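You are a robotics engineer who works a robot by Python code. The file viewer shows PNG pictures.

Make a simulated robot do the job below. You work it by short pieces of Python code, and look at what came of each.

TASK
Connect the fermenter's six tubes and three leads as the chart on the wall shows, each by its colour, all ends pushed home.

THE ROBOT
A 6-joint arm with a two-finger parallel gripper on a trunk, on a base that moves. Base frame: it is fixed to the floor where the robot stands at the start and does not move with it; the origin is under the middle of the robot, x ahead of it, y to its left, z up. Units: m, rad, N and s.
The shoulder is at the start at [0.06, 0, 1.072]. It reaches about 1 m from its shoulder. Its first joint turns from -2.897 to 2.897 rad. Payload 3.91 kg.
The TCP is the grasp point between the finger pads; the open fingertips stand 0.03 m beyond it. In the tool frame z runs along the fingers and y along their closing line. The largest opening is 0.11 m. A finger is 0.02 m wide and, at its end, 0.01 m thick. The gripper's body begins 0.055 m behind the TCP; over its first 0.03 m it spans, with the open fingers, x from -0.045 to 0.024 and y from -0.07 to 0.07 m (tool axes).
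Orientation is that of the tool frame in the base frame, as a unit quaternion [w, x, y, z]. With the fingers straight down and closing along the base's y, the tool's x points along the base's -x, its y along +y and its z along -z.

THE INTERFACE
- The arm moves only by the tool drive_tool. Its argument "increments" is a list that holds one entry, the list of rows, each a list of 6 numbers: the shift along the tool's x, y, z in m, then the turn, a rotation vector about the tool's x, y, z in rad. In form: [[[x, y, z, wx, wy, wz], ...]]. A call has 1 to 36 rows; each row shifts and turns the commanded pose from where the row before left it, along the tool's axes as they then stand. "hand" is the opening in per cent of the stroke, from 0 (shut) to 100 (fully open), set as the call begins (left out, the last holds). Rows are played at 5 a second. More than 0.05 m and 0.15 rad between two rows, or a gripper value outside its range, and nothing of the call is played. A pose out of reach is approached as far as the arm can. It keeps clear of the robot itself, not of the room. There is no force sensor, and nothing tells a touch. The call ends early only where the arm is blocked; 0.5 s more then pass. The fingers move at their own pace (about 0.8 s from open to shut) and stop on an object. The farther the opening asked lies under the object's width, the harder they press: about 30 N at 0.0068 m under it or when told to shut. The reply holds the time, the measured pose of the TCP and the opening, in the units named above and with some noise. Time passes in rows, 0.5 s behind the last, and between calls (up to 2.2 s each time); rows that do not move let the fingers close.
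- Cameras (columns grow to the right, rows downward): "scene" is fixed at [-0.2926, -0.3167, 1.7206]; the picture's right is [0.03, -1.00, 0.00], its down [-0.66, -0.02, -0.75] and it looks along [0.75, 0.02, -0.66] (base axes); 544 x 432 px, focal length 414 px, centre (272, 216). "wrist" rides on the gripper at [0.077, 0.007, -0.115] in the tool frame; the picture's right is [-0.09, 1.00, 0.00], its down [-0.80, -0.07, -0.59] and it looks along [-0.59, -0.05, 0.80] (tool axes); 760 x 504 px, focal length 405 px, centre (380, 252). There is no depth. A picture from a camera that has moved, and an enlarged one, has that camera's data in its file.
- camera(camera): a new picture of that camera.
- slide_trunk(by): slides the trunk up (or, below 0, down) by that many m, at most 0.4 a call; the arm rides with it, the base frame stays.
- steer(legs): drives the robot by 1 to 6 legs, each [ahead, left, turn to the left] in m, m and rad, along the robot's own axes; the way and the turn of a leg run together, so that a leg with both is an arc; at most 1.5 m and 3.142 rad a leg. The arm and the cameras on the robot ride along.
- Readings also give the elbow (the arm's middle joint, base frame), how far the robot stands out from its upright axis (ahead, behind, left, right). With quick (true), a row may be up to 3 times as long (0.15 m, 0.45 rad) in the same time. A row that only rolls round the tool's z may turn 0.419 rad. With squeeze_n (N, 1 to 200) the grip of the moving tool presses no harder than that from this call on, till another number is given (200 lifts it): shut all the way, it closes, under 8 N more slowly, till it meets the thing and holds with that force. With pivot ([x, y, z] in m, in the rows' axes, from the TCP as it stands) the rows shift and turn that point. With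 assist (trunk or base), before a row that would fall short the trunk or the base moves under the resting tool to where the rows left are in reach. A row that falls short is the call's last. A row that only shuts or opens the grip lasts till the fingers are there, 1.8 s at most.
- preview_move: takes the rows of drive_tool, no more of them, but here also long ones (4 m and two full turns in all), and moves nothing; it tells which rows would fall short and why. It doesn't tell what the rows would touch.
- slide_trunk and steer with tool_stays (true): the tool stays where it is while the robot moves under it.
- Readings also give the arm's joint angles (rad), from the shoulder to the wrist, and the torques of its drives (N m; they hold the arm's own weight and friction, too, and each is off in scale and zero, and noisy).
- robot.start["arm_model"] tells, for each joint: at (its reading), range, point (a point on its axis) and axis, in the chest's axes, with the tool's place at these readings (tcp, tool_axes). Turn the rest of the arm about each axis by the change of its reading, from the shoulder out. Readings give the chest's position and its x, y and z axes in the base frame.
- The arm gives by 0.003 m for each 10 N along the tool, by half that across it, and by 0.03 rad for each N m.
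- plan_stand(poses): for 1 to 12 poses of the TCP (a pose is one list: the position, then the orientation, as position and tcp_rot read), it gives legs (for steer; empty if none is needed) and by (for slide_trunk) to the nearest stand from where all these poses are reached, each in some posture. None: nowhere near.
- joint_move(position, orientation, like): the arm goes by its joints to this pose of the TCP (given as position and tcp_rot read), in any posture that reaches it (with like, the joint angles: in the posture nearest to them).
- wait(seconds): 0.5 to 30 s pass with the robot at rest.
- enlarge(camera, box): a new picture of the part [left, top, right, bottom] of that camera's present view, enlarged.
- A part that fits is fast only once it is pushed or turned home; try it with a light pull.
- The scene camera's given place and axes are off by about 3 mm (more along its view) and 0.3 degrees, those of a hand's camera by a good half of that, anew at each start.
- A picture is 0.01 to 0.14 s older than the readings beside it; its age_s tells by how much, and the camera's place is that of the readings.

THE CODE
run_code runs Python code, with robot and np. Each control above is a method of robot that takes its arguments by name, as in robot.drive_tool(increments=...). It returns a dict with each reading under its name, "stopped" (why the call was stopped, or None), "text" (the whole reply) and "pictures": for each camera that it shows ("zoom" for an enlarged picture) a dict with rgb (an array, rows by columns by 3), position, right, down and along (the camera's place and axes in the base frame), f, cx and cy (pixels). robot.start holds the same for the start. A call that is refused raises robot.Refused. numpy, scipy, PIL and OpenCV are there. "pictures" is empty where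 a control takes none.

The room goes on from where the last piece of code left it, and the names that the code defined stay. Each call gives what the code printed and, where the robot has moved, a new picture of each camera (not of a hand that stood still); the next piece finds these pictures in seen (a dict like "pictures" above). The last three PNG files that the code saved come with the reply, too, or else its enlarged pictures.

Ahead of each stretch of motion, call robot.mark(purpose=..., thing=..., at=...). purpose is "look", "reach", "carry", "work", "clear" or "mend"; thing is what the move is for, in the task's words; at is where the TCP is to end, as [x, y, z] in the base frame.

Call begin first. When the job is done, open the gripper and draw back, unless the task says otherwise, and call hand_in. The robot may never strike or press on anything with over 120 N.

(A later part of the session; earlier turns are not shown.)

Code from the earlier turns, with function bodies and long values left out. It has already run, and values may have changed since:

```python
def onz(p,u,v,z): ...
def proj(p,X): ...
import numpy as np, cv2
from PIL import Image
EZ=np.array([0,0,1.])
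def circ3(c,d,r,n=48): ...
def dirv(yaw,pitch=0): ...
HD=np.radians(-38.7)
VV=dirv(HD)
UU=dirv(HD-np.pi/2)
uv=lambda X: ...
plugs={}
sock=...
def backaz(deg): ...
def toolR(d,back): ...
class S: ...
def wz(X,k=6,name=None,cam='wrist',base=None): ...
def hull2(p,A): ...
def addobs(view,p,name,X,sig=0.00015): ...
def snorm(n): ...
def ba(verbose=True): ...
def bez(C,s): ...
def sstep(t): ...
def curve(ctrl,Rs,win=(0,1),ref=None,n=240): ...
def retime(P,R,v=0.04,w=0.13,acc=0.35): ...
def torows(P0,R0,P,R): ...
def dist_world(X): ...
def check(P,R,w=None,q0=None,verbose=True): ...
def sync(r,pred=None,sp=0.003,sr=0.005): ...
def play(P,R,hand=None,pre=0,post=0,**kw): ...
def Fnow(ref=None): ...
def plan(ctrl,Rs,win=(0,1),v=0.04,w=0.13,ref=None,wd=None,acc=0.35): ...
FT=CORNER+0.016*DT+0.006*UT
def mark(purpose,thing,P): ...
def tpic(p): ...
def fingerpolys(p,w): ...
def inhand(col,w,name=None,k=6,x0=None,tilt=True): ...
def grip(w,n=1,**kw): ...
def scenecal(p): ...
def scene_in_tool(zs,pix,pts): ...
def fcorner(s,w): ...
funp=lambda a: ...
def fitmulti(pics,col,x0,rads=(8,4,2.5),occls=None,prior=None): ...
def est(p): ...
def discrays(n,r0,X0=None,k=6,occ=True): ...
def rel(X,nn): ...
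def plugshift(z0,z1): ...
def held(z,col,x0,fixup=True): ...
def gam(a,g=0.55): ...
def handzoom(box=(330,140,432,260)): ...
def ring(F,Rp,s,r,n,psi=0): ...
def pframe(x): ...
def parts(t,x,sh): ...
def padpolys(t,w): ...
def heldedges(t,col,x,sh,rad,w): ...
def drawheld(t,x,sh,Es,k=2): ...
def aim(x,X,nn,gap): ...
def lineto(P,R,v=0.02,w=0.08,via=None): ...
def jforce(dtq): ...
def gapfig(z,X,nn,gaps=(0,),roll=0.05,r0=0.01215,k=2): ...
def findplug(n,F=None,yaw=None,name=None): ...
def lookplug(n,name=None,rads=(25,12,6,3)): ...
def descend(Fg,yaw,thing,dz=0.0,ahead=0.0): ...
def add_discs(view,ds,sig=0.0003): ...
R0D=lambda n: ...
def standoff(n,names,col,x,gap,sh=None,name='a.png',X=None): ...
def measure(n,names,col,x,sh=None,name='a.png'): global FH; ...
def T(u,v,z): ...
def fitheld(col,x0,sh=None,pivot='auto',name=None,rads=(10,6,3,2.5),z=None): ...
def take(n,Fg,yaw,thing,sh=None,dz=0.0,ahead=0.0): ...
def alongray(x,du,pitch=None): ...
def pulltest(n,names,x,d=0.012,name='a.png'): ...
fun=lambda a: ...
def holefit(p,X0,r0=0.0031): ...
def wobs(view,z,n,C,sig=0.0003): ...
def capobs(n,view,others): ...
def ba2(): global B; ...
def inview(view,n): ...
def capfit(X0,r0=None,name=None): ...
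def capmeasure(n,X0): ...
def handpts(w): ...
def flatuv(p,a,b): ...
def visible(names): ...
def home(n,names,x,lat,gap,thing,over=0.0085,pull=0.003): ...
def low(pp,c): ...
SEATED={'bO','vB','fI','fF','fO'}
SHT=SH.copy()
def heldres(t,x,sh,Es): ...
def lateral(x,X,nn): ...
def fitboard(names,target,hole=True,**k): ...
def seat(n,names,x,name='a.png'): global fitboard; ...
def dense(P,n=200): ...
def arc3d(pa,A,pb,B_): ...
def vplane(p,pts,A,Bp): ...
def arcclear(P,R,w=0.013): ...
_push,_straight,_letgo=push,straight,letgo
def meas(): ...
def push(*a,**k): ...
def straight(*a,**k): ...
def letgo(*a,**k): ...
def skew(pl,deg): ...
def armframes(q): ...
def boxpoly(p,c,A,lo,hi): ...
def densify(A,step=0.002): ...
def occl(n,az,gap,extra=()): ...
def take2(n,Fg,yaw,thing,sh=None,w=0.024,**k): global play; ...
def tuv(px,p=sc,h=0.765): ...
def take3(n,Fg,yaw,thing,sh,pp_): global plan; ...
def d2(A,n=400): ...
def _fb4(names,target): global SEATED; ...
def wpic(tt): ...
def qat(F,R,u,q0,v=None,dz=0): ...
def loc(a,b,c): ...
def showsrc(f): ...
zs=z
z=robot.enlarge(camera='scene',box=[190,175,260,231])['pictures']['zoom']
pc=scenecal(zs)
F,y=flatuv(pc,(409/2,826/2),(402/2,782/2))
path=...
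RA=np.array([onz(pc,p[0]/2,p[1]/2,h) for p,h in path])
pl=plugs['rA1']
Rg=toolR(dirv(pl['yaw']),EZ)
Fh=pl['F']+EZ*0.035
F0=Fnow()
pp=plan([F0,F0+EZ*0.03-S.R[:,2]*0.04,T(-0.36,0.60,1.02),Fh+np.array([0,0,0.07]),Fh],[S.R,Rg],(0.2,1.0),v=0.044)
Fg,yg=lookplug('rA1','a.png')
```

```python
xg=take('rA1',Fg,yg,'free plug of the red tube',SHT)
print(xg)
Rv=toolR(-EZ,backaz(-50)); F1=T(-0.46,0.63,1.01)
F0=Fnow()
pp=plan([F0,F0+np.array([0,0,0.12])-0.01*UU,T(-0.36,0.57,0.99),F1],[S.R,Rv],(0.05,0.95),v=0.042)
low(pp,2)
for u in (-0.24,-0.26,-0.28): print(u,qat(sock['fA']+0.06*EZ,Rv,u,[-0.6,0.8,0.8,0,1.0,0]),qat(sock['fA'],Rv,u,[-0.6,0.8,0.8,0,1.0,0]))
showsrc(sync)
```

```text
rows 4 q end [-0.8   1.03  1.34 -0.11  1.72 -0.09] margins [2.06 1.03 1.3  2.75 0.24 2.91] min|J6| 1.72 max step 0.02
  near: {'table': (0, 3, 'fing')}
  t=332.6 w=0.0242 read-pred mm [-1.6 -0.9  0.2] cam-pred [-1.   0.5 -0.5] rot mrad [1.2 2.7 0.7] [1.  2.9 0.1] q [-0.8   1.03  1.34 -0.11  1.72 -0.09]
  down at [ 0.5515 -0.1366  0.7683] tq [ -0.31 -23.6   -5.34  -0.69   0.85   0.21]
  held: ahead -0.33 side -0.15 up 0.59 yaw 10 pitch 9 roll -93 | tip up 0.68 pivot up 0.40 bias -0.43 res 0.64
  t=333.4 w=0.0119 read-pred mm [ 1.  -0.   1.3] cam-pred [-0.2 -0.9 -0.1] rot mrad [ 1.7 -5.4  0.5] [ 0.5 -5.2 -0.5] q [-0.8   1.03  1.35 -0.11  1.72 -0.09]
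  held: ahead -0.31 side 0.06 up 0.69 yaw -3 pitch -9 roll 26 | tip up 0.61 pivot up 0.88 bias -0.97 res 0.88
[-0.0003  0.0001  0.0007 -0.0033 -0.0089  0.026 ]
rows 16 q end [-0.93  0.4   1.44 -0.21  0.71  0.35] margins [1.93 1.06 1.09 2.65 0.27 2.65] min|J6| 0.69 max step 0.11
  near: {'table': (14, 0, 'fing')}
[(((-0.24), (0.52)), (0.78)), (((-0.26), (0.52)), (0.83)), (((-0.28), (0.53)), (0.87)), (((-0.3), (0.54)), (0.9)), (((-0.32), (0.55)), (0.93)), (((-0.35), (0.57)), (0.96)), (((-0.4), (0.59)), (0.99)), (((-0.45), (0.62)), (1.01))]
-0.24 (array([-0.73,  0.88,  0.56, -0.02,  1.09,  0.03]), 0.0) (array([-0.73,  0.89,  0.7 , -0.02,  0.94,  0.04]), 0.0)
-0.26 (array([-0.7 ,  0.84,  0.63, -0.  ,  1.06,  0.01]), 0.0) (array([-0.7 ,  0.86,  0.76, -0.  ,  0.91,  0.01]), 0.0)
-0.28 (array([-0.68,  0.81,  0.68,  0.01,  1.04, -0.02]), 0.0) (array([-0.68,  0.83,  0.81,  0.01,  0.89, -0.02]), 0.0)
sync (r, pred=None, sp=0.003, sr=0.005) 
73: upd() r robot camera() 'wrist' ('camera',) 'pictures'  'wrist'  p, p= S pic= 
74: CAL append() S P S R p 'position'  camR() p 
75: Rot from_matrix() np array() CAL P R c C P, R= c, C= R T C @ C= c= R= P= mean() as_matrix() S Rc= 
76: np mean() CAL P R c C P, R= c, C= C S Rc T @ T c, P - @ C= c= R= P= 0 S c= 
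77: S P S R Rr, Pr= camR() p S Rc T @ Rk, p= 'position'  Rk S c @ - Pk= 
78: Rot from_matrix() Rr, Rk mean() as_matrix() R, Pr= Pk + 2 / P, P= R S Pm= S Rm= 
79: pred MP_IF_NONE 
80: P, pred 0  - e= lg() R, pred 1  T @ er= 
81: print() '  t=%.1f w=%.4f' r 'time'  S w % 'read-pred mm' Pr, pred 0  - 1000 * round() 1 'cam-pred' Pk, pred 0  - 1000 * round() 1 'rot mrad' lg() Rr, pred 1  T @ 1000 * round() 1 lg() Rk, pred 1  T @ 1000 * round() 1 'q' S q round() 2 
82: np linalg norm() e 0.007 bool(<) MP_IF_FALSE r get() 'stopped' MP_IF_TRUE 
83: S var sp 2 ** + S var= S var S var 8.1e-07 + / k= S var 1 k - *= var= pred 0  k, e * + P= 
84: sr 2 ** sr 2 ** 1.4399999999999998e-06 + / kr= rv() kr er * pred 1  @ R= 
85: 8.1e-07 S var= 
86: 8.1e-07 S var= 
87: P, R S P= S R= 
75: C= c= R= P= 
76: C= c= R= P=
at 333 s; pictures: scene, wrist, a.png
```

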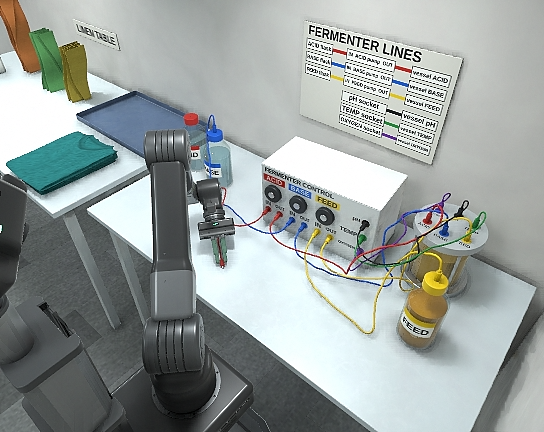

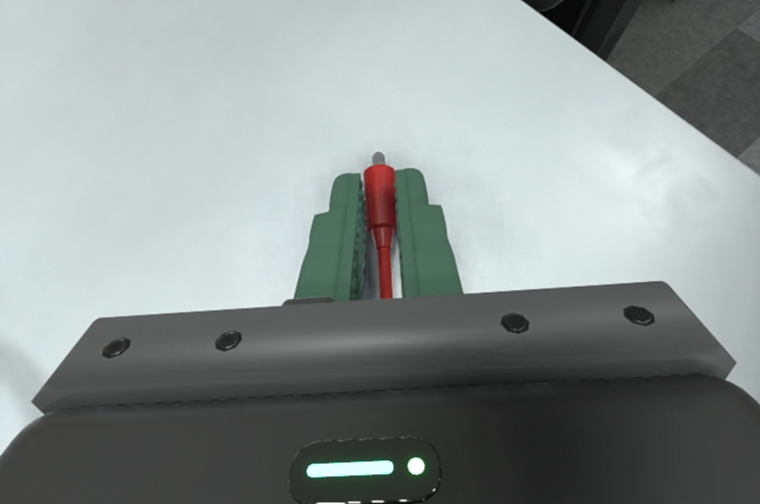

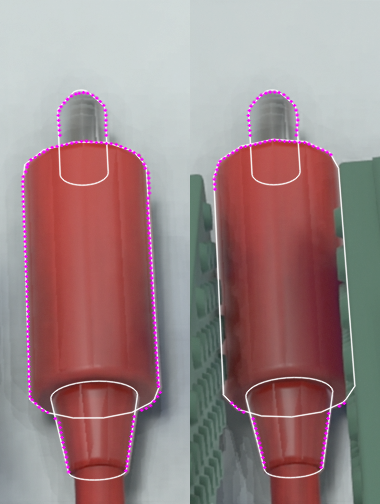

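```python
mark('carry','red tube plug to the ACID flask',sock['fA']+EZ*0.05-Rv@FT)
r=play(*pp)
z=robot.enlarge(camera='scene',box=[150,130,310,257])['pictures']['zoom']; zs=z
Image.fromarray(cv2.resize(z['rgb'],None,fx=1.6,fy=1.6,interpolation=cv2.INTER_CUBIC)).save('a.png')
```

```text
t=337.0 w=0.0120 read-pred mm [0.6 0.6 0.1] cam-pred [ 1.1  1.1 -0.7] rot mrad [-1.5 -0.4  2. ] [-2.4 -1.1  3.3] q [-0.93  0.4   1.45 -0.21  0.7   0.35]
at 337 s; pictures: scene, wrist, a.png
```

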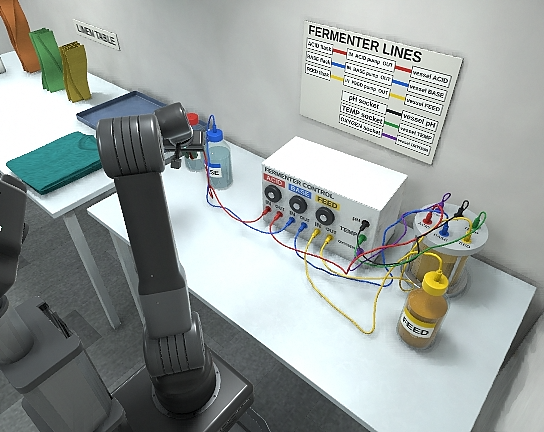

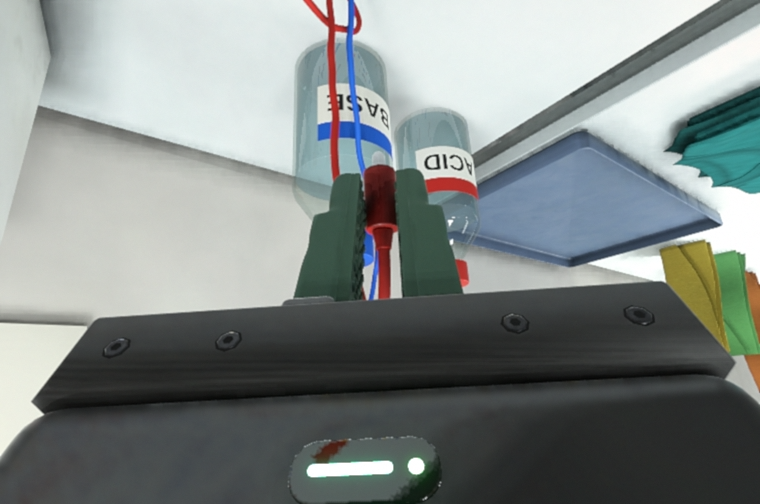

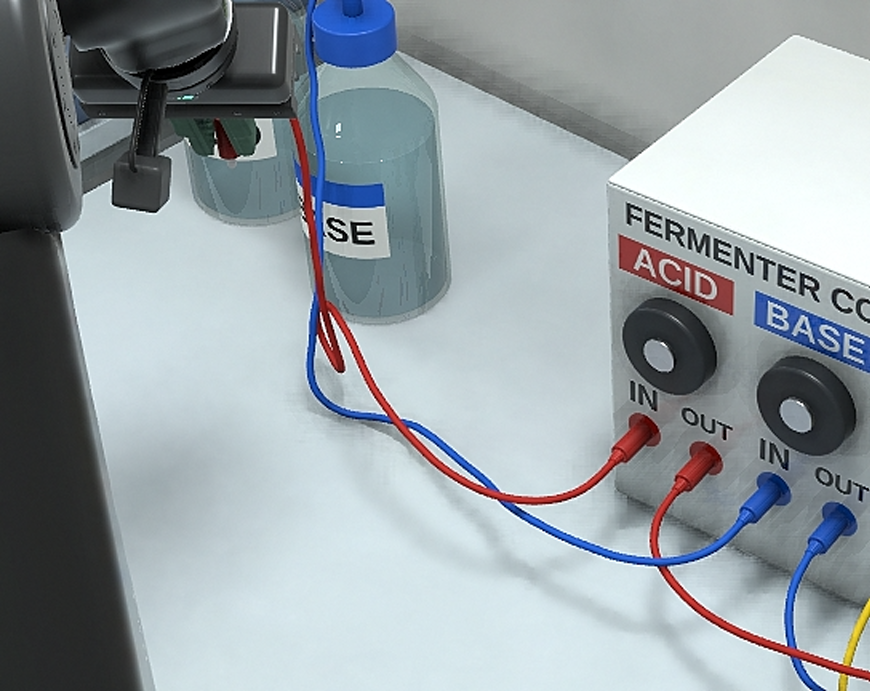

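```python
z=robot.enlarge(camera='wrist',box=[270,0,420,100])['pictures']['zoom']; Image.fromarray(z['rgb']).save('a.png')
z=robot.enlarge(camera='scene',box=[185,165,245,213])['pictures']['zoom']; Image.fromarray(cv2.resize(z['rgb'],None,fx=1.5,fy=1.5,interpolation=cv2.INTER_CUBIC)).save('b.png')
```

```text
at 337 s; pictures: a.png, b.png
```

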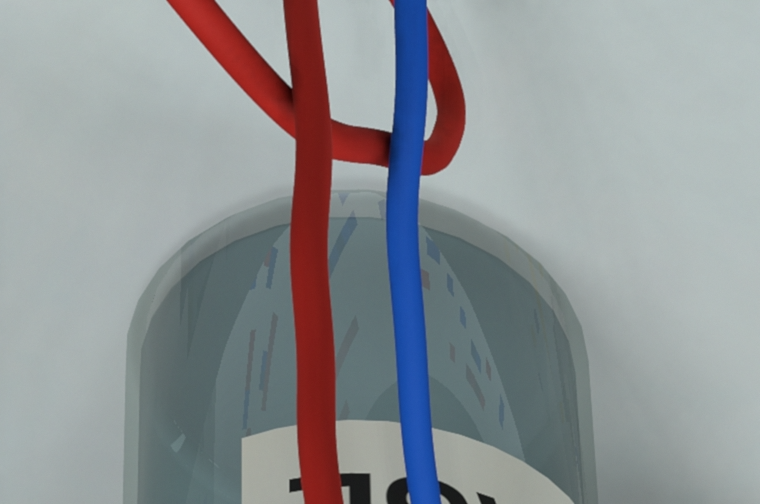

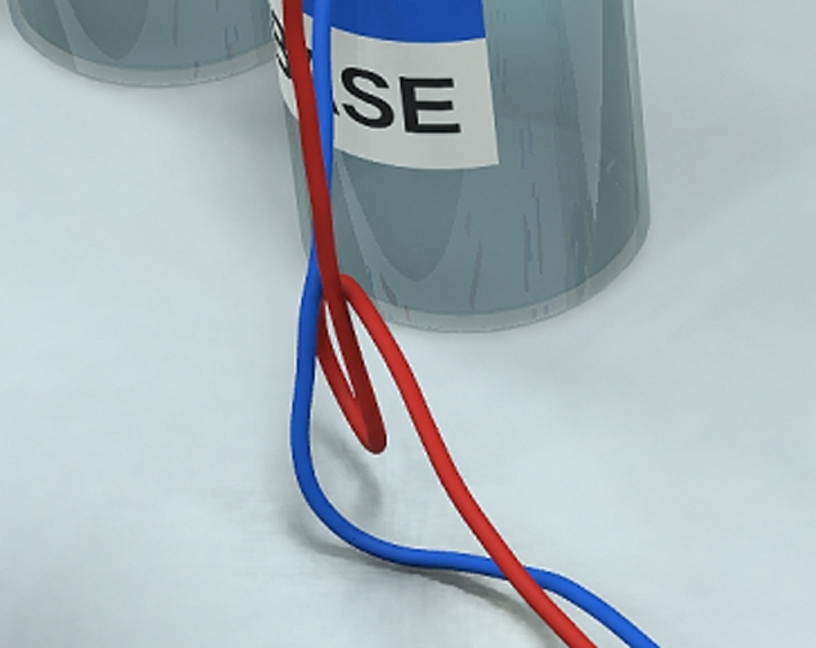

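```python
mark('carry','red tube plug to the ACID flask',S.P-0.22*UU)
r=robot.steer(legs=[[0,0.22,0]])
print(r['stopped'],r['robot x, y, heading'])
sync(r)
print(uv(S.cp),S.cp,uv(Fnow()),Fnow())
z=robot.enlarge(camera='scene',box=[130,110,310,253])['pictures']['zoom']; zs=z
Image.fromarray(cv2.resize(z['rgb'],None,fx=1.6,fy=1.6,interpolation=cv2.INTER_CUBIC)).save('a.png')
```

```text
None [0.2659, 0.1158, -0.675]
[-0.2582  0.1393] [0.2701 0.1144 0.9319] [-0.6773  0.6294] [0.9147 0.1351 1.0089]
at 339 s; pictures: scene, wrist, a.png
```

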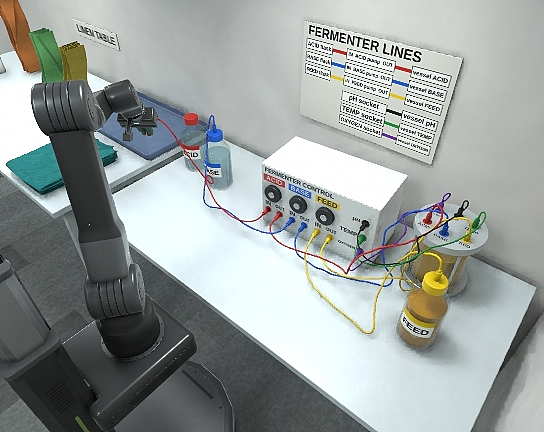

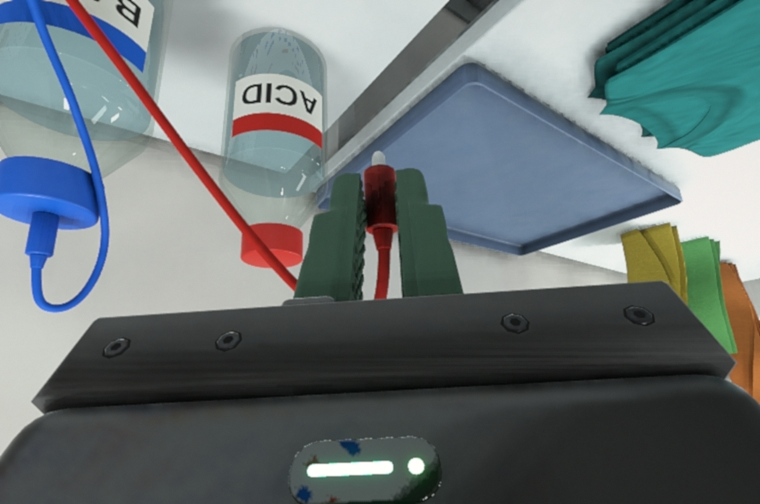

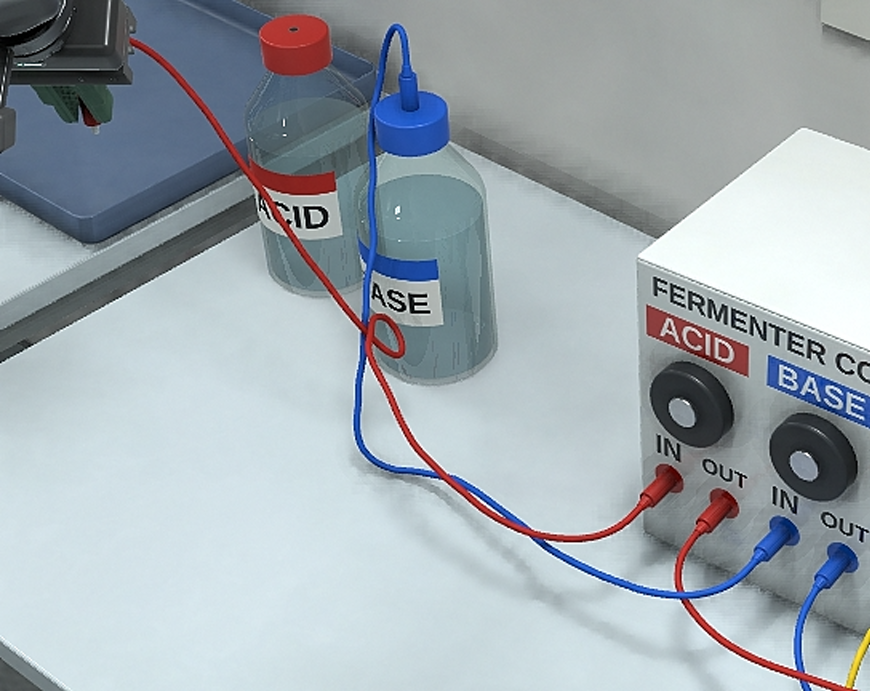

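```python
F0=Fnow(); Fv=sock['fA']+EZ*0.032
pp=plan([F0,F0+(Fv-F0)*0.4+EZ*0.008-0.005*UU,Fv-0.04*VV+EZ*0.008,Fv],[S.R,Rv],(0.0,0.8),v=0.035)
mark('carry','red tube plug to the ACID flask',pp[0][-1])
r=play(*pp)
xh=fitheld('red',xg,SHT,name='b.png')
FH=pframe(xh)[0]
z=robot.enlarge(camera='scene',box=[150,90,310,240])['pictures']['zoom']; zs=z
Image.fromarray(cv2.resize(z['rgb'],None,fx=1.8,fy=1.8,interpolation=cv2.INTER_CUBIC)).save('c.png')
print(proj(est(S.pic),sock['fA']),S.tq)
z=wz(sock['fA'],4,'a.png',base=est(S.pic))
```

```text
rows 9 q end [-0.71  0.85  0.69 -0.01  0.99  0.01] margins [1.94 1.21 0.65 2.67 1.01 2.67] min|J6| 0.71 max step 0.12
  near: {'fA': (37, 8, 'fing')}
  t=343.5 w=0.0120 read-pred mm [ 1.8 -0.4 -0.4] cam-pred [ 0.5 -0.8 -0.1] rot mrad [-1.5 -0.4  2. ] [-2.4  0.2  3.6] q [-0.7   0.84  0.7  -0.    0.99  0.  ]
  held: ahead -0.33 side 0.11 up 0.76 yaw -2 pitch 14 roll 12 | tip up 0.89 pivot up 0.48 bias 0.05 res 0.12
[376.7612 107.0326] [ -0.39 -26.03 -10.81  -1.02  -0.8    0.21]
at 343 s; pictures: scene, wrist, b.png, c.png, a.png
```

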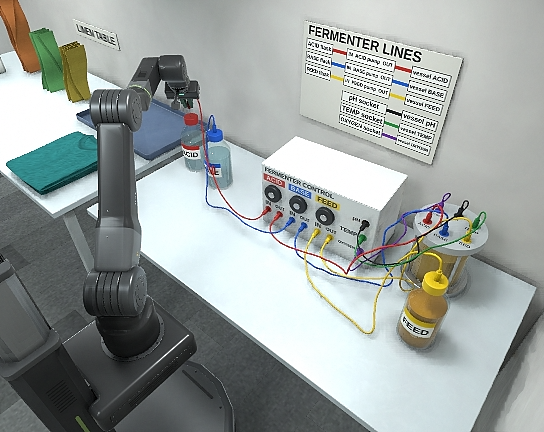

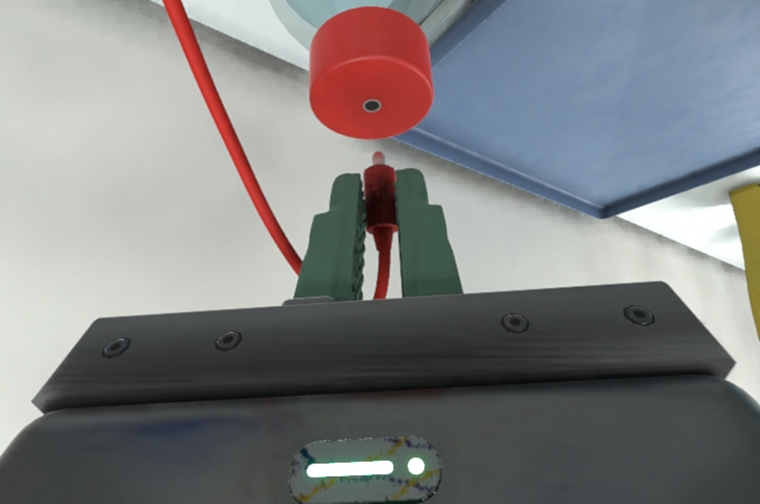

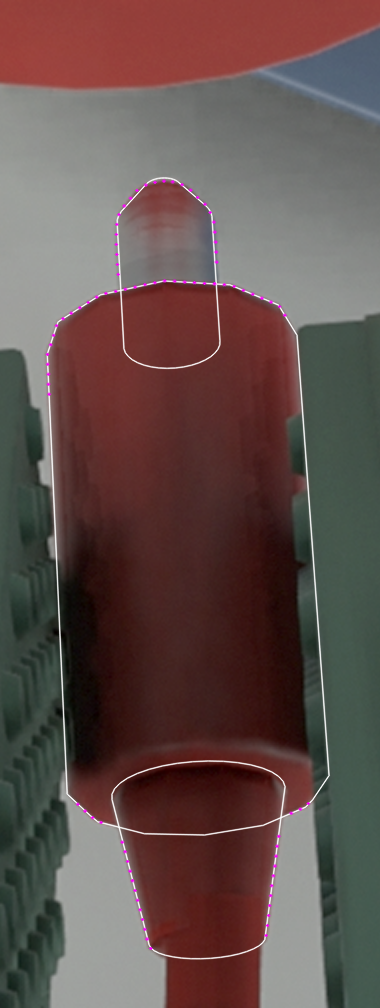

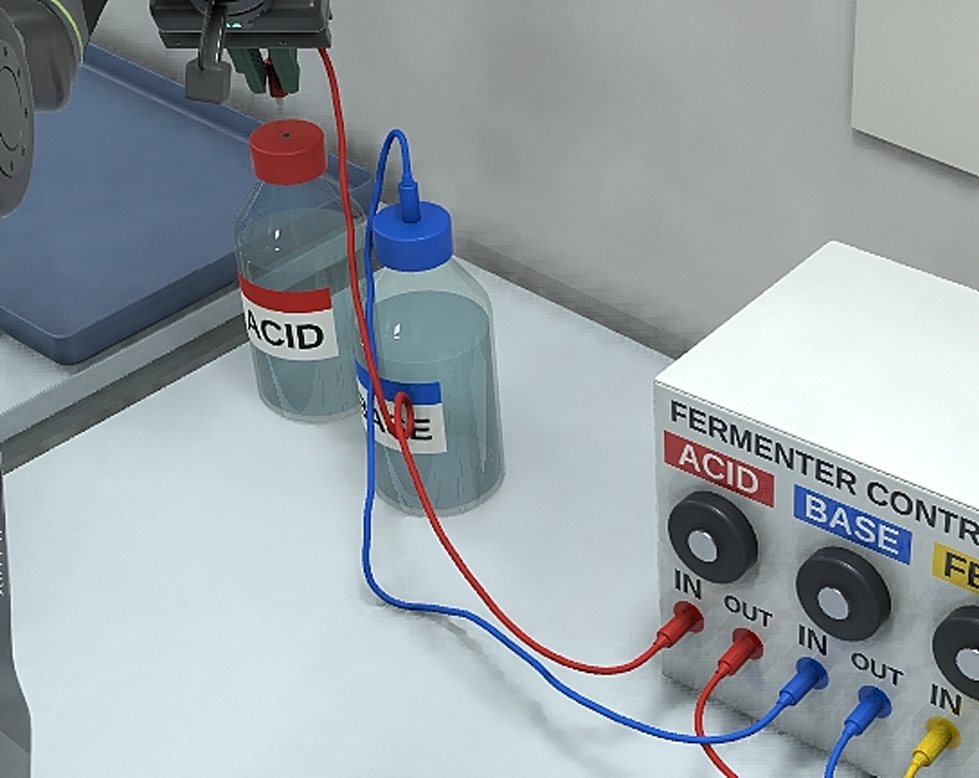

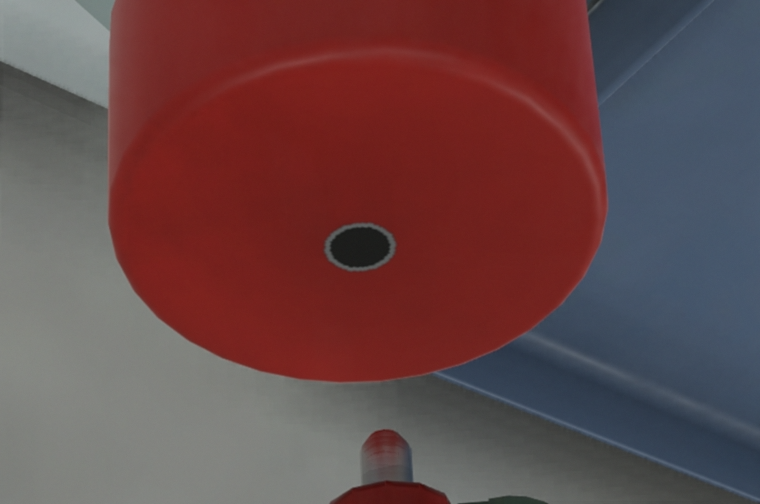

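```python
X,_=fitboard([],'fA'); print(X-sock['fA'],X)
assert np.linalg.norm(X-sock['fA'])<0.006
xh=alongray(xh,-0.0006); FH=pframe(xh)[0]; xh0=xh.copy(); X0=X.copy()
sock['fA']=X.copy(); S.Xcap=X.copy()
xm,X,lat,gap=standoff('fA',[],'red',xh,0.0135,SHT,X=X)
print(xm,xh0,lat,gap,X-X0)
```

```text
hole r 3.27 e 0.28; shift [-0.47 -2.02 -0.4 ]   cap r 26.982 off -0.03 res 0.34 n 153
[-0.0005 -0.002  -0.0004] [1.1058 0.0317 0.9806]
rows 3 q end [-0.7   0.84  0.76 -0.    0.92  0.  ] margins [2.16 1.22 0.69 2.86 1.05 3.  ] min|J6| 0.92 max step 0.03
  near: {'fA': (18, 2, 'fing')}
  t=344.6 w=0.0120 read-pred mm [-1.3 -0.4 -0.7] cam-pred [-0.8  0.3  0.4] rot mrad [6.9 0.5 0.8] [7.8 0.2 0.7] q [-0.7   0.84  0.75  0.01  0.92 -0.  ]
  held: ahead -0.37 side 0.09 up 0.87 yaw -2 pitch 20 roll 32 | tip up 1.06 pivot up 0.46 bias -0.15 res 0.22
  hole r 3.26 e 0.28; shift [ 0.17  0.35 -0.24]   cap r 26.980 off 0.03 res 0.17 n 144
  tip off: side 0.31 up -1.46  gap 14.05  tilt 6 mrad tq [ -0.12 -24.86 -10.98  -0.97  -0.6    0.16]
[-0.0004  0.0001  0.0009 -0.0023  0.0196  0.0319] [ 0.      0.0001  0.0002 -0.0015  0.0135  0.0123] [0.0015 0.0004 0.    ] 0.014050760438943377 [ 0.0002  0.0004 -0.0002]
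at 345 s; pictures: scene, wrist, a.png
```

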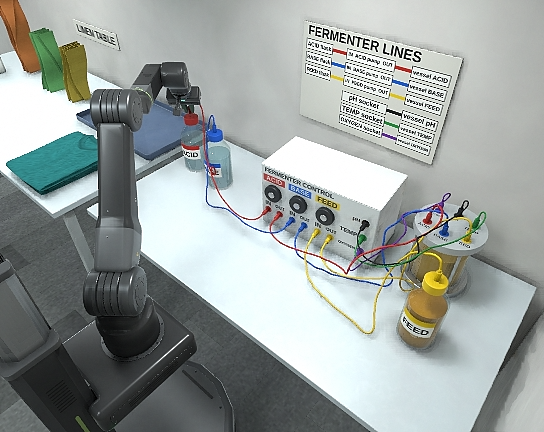

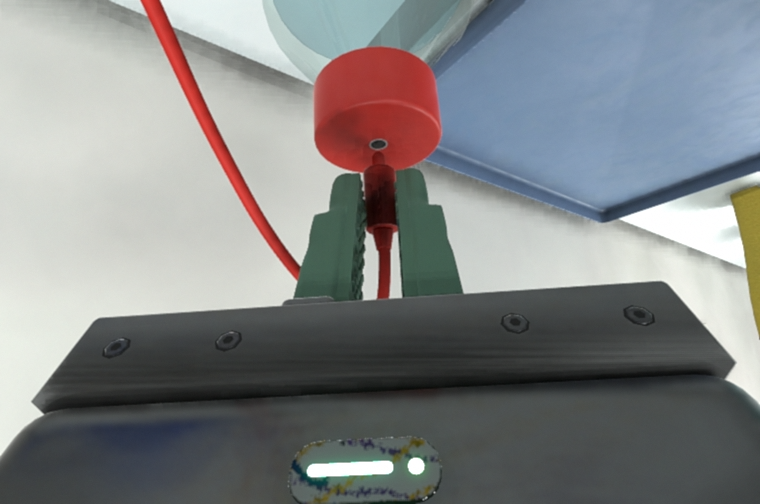

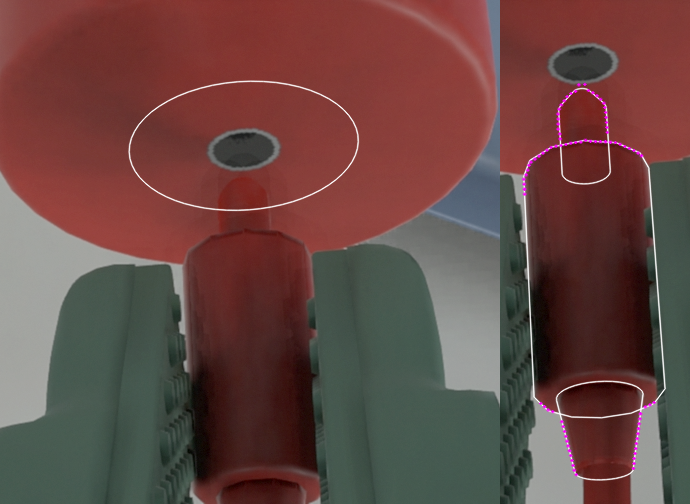

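```python
xh=xh0; S.Xcap=X.copy(); lat,gap=lateral(xh,X,snorm('fA')); print(lat,gap)
ok=home('fA',[],xh,lat,gap,'red tube plug in the ACID flask',over=0.008,pull=0.0023)
print(ok)
```

```text
[0.0007 0.0003 0.    ] 0.013676573098346578
  t=346.3 w=0.0119 read-pred mm [-0.4  1.9  8.7] cam-pred [-0.9  1.2  8. ] rot mrad [  1.3 -18.6  -0.7] [  2.6 -16.9   0.4] q [-0.7   0.84  0.79  0.01  0.86 -0.  ]
  unslipped gap 0.67 side -1.63 up -0.01 | force along 12.8 [ -1.8   0.7 -12.8]
  t=347.2 w=0.0119 read-pred mm [  1.1  -0.4 -10.8] cam-pred [ -0.3  -0.3 -10.4] rot mrad [ 2.2 22.   2.7] [ 1.  23.5  0.6] q [-0.7   0.85  0.77  0.01  0.9  -0.  ]
  unslipped gap 0.55 side -1.39 up -0.44 | force along -2.9 [0.5 0.6 2.9]
  hand moved back 0.3 mm
True
at 347 s; pictures: scene, wrist, a.png
```

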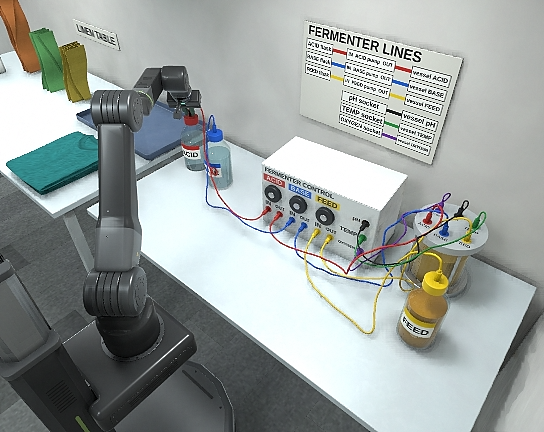

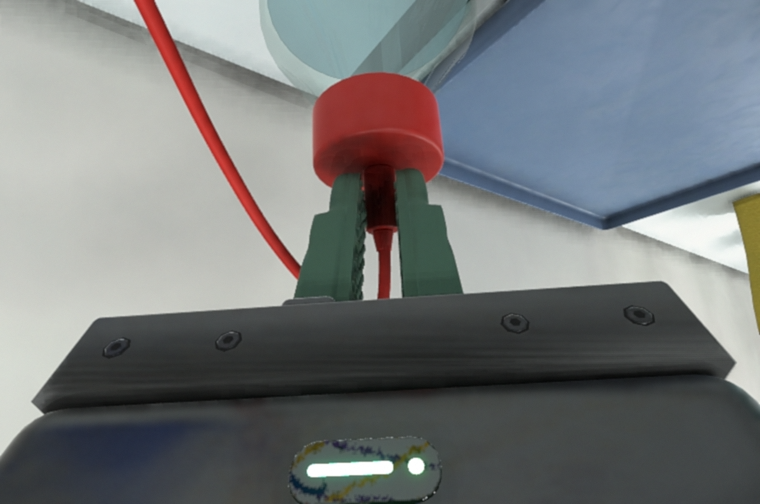

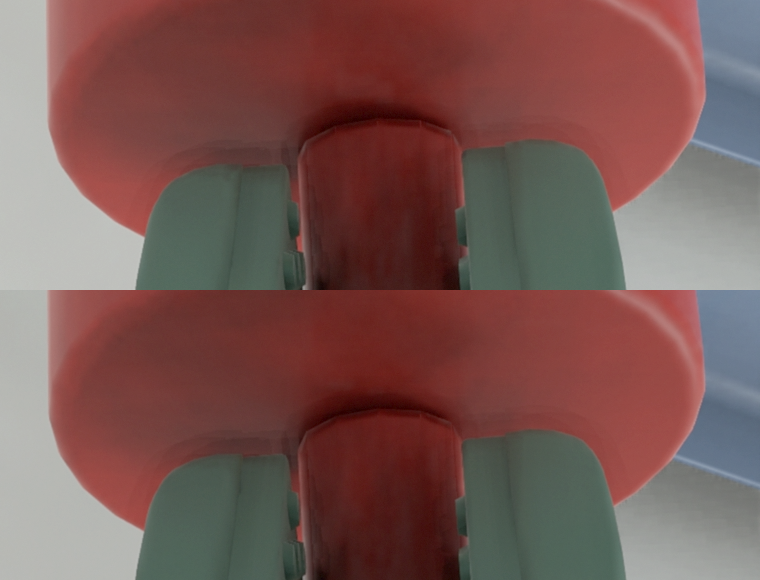

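```python
SEATED.add('fA')
showsrc(letgo)
Pz=[S.P-S.R[:,2]*d_ for d_ in (0.05,0.1,0.15,0.2)]
check(Pz,[S.R]*4,0.028)
```

```text
letgo (*a, **k) 
7: _letgo() a k r= meas() r 
rows 4 q end [-0.7   0.52  0.87  0.01  1.13  0.  ] margins [2.16 1.3  0.79 2.86 0.88 3.  ] min|J6| 0.94 max step 0.09
  near: {'fA': (48, 0, 'fing')}
at 347 s; pictures: none, as the robot has not moved
```

```python
letgo('red tube plug in the ACID flask',0.20)
z=robot.enlarge(camera='scene',box=[160,90,280,200])['pictures']['zoom']
Image.fromarray(cv2.resize(z['rgb'],None,fx=1.8,fy=1.8,interpolation=cv2.INTER_CUBIC)).save('a.png')
z=robot.enlarge(camera='scene',box=[255,160,385,275])['pictures']['zoom']
Image.fromarray(cv2.resize(z['rgb'],None,fx=2,fy=2,interpolation=cv2.INTER_CUBIC)).save('b.png')
z=robot.enlarge(camera='scene',box=[385,185,505,300])['pictures']['zoom']
Image.fromarray(cv2.resize(z['rgb'],None,fx=2,fy=2,interpolation=cv2.INTER_CUBIC)).save('c.png')
```

```text
Traceback (most recent call last):
  File "code226", line 1, in <module>
    letgo('red tube plug in the ACID flask',0.20)
    ~~~~~^^^^^^^^^^^^^^^^^^^^^^^^^^^^^^^^^^^^^^^^
  File "code102", line 7, in letgo
    def letgo(*a,**k): r=_letgo(*a,**k);meas();return r
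                         ~~~~~~^^^^^^^^
  File "code41", line 5, in letgo
    return play(P,np.array([S.R]*3),hand=w,pre=1)
Refused: row 3 steps farther than a row can; nothing moved
at 347 s; pictures: scene, wrist
```

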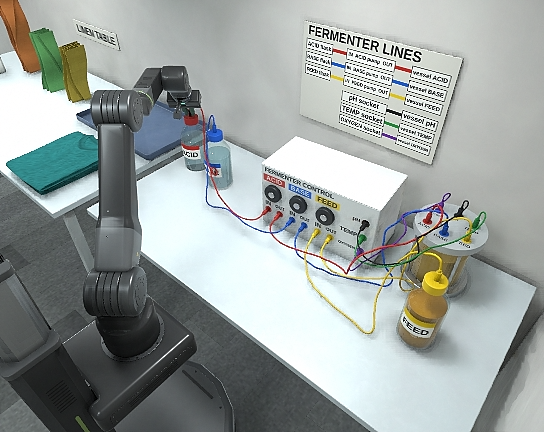

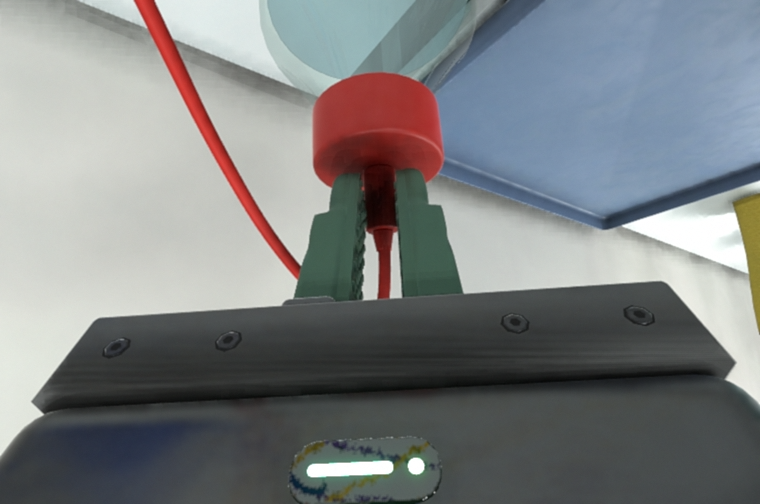

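```python
showsrc(_letgo)
ds_=[0.008,0.03,0.065,0.105,0.145,0.18,0.20]
Pz=np.array([S.P-S.R[:,2]*d_ for d_ in ds_])
mark('clear','red tube plug in the ACID flask',Pz[-1])
r=play(Pz,np.array([S.R]*len(ds_)),hand=0.028,pre=1); meas()
z=robot.enlarge(camera='scene',box=[160,90,280,200])['pictures']['zoom']
Image.fromarray(cv2.resize(z['rgb'],None,fx=1.8,fy=1.8,interpolation=cv2.INTER_CUBIC)).save('a.png')
z=robot.enlarge(camera='scene',box=[255,160,385,275])['pictures']['zoom']
Image.fromarray(cv2.resize(z['rgb'],None,fx=2,fy=2,interpolation=cv2.INTER_CUBIC)).save('b.png')
z=robot.enlarge(camera='scene',box=[385,185,505,300])['pictures']['zoom']
Image.fromarray(cv2.resize(z['rgb'],None,fx=2,fy=2,interpolation=cv2.INTER_CUBIC)).save('c.png')
```

```text
letgo (thing, back=0.04, w=0.028, dirn=None) 
3: dirn MP_IF_NOT_NONE S R None None 2  NEGATIVE unit() dirn back * dv= mark() 'clear' thing S P dv + 
4: np cumsum() (1, 2, 2.5) c, c= c -1  / c= S P np outer() c, dv + P= 
5: play() P np array() S R 3 * w 1 ('hand', 'pre') 
  t=349.7 w=0.0278 read-pred mm [0.  0.9 1.4] cam-pred [-0.4  0.8  0.4] rot mrad [-0.5 -9.  -1.5] [ 0.2 -7.1 -0.5] q [-0.7   0.51  0.88  0.01  1.12 -0.  ]
at 350 s; pictures: scene, wrist, a.png, b.png, c.png
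```

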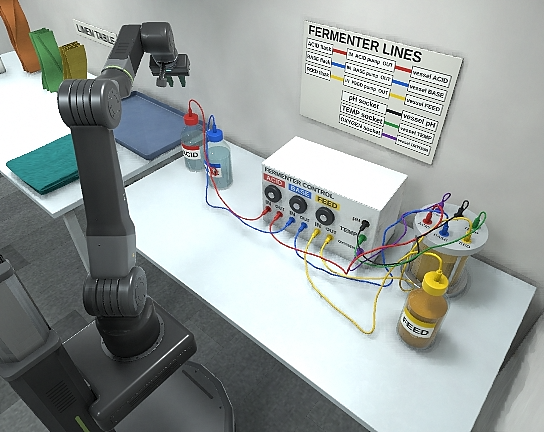

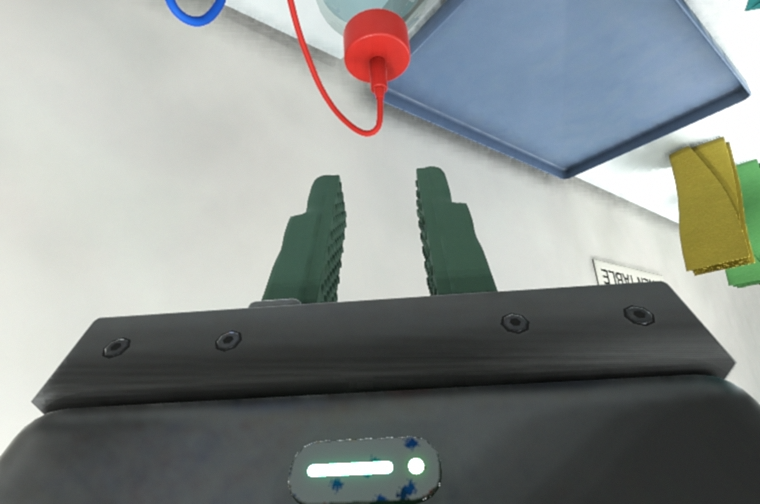

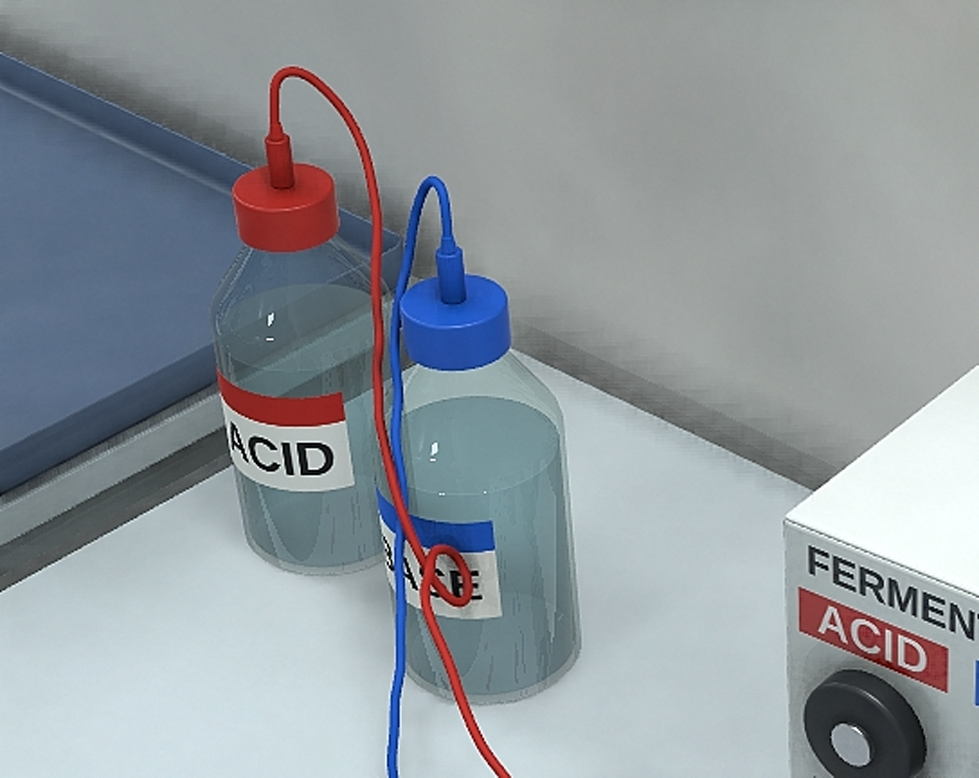

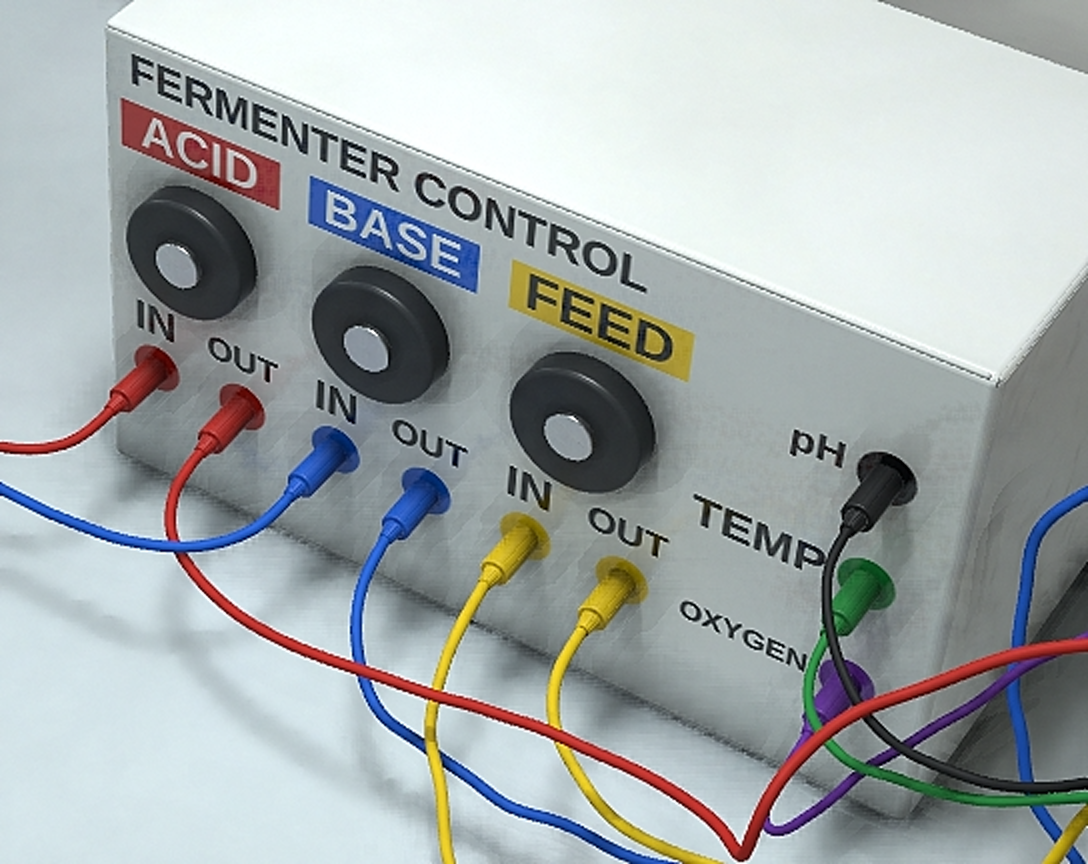

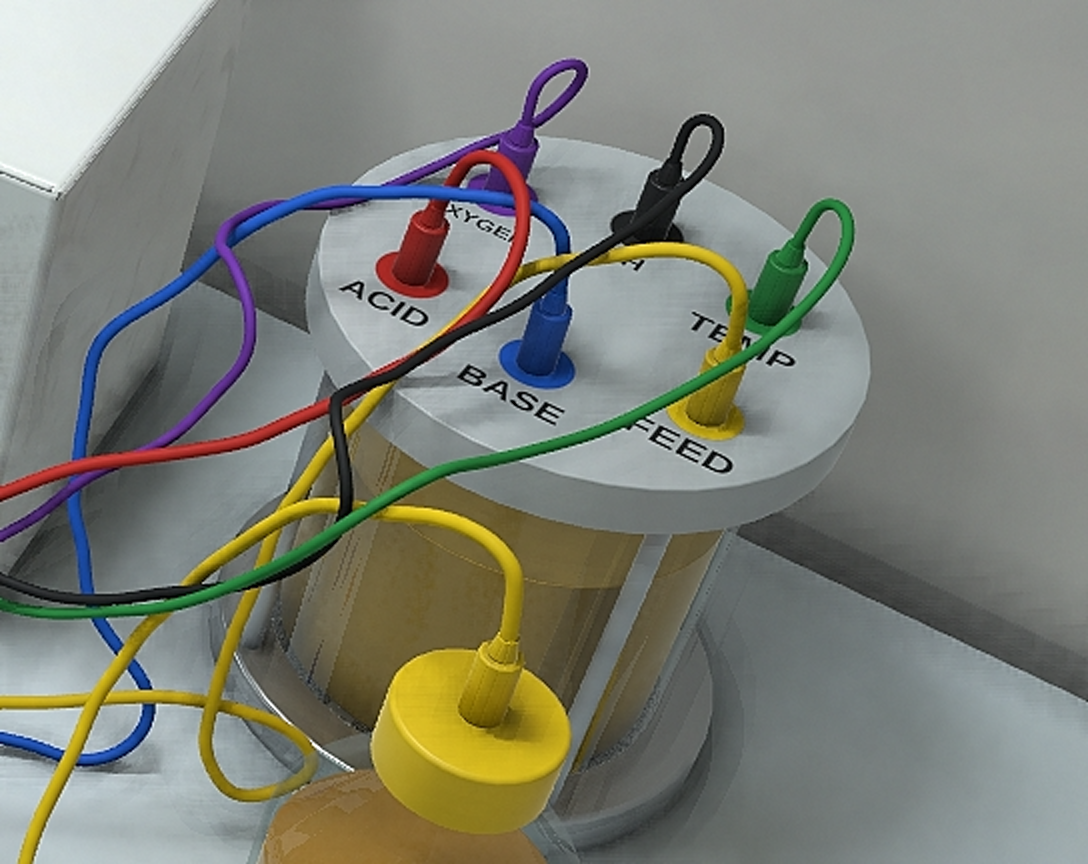

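```python
z=robot.enlarge(camera='scene',box=[295,15,470,170])['pictures']['zoom']
Image.fromarray(cv2.resize(z['rgb'],None,fx=1.6,fy=1.6,interpolation=cv2.INTER_CUBIC)).save('c.png')
def plugoverlay(n,k=8,half=45,up=4,nimg=3):
    acc=None
    for i in range(nimg):
        z=wz(sock[n]-snorm(n)*0.014,k,cam='scene'); acc=z['rgb'].astype(float) if acc is None else acc+z['rgb']
    im=(acc/nimg); p=scenecal(z); nn=snorm(n)
    c=proj(p,sock[n]-nn*0.014)[:2]; x0,y0=int(c[0]-half),int(c[1]-half)
    crop=cv2.resize(im[y0:y0+2*half,x0:x0+2*half].astype(np.uint8),None,fx=up,fy=up,interpolation=cv2.INTER_CUBIC)
    for (a,rr) in ((0,R0D(n)),(0.0254,0.0066),(0.0333,0.0029)):
        pts=np.array([proj(p,x)[:2] for x in circ3(sock[n]-nn*a,nn,rr)])
        pts=((pts-[x0,y0])*up*16).astype(np.int32)
        cv2.polylines(crop,[pts],True,(255,255,255),1,cv2.LINE_AA,4)
    return crop
ims=[plugoverlay(n,half=55,up=3) for n in ('aI','aO','bI','bO','fI','fO')]
Image.fromarray(np.vstack([np.hstack(ims[:3]),np.hstack(ims[3:])])).save('a.png')
```

```text
at 350 s; pictures: c.png, a.png
```

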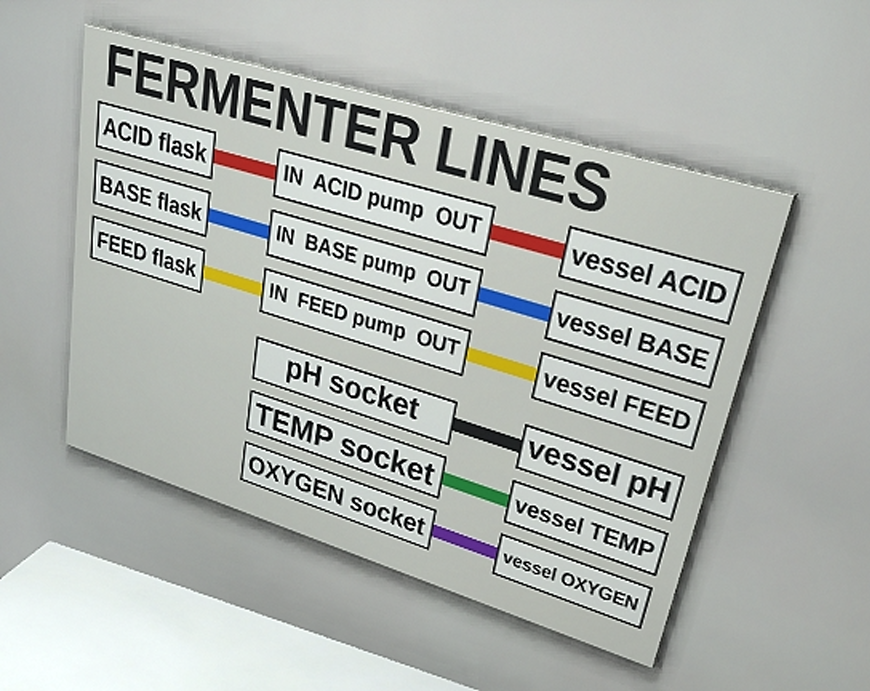

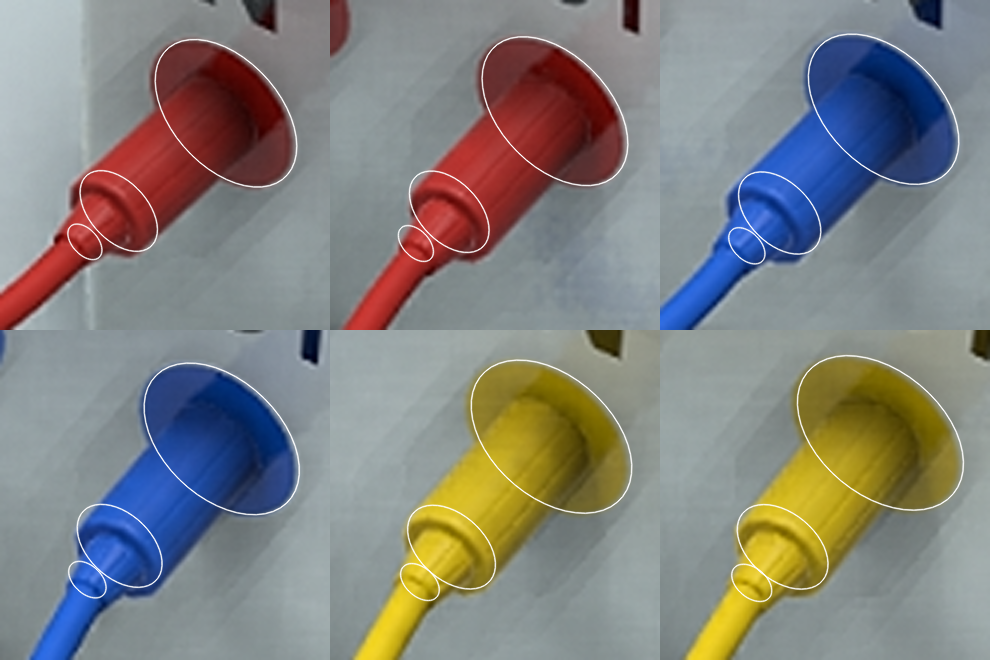

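```python
a=robot.start['pictures']['scene']['rgb']; b=robot.camera(camera='scene')['pictures']['scene']['rgb']
ga=cv2.cvtColor(a,cv2.COLOR_RGB2GRAY).astype(np.float32); gb=cv2.cvtColor(b,cv2.COLOR_RGB2GRAY).astype(np.float32)
for nm,(x0,y0,x1,y1) in dict(acid=(180,140,202,170),base=(217,150,235,190),feed=(398,305,445,350),box=(262,160,345,205),vessel=(455,255,492,298)).items():
    t_=ga[y0:y1,x0:x1]; s_=gb[y0-6:y1+6,x0-6:x1+6]; m_=cv2.matchTemplate(s_,t_,cv2.TM_CCOEFF_NORMED); j=np.unravel_index(m_.argmax(),m_.shape); print(nm,'shift px',j[1]-6,j[0]-6,round(float(m_.max()),2))
Image.fromarray(np.hstack([a,b])).save('b.png')
ims=[plugoverlay(n,half=55,up=2) for n in ('pH','TE','OX','vA','vB','vF','vO','vP','vT','fA','fB','fF')]
Image.fromarray(np.vstack([np.hstack(ims[i:i+4]) for i in (0,4,8)])).save('a.png')
print(sorted(SEATED),len(SEATED))
```

```text
acid shift px 0 0 1.0
base shift px 0 0 0.98
feed shift px 0 0 0.99
box shift px 0 0 1.0
vessel shift px 0 0 0.98
['OX', 'TE', 'aI', 'aO', 'bI', 'bO', 'fA', 'fB', 'fF', 'fI', 'fO', 'pH', 'vA', 'vB', 'vF', 'vO', 'vP', 'vT'] 18
at 350 s; pictures: b.png, a.png
```

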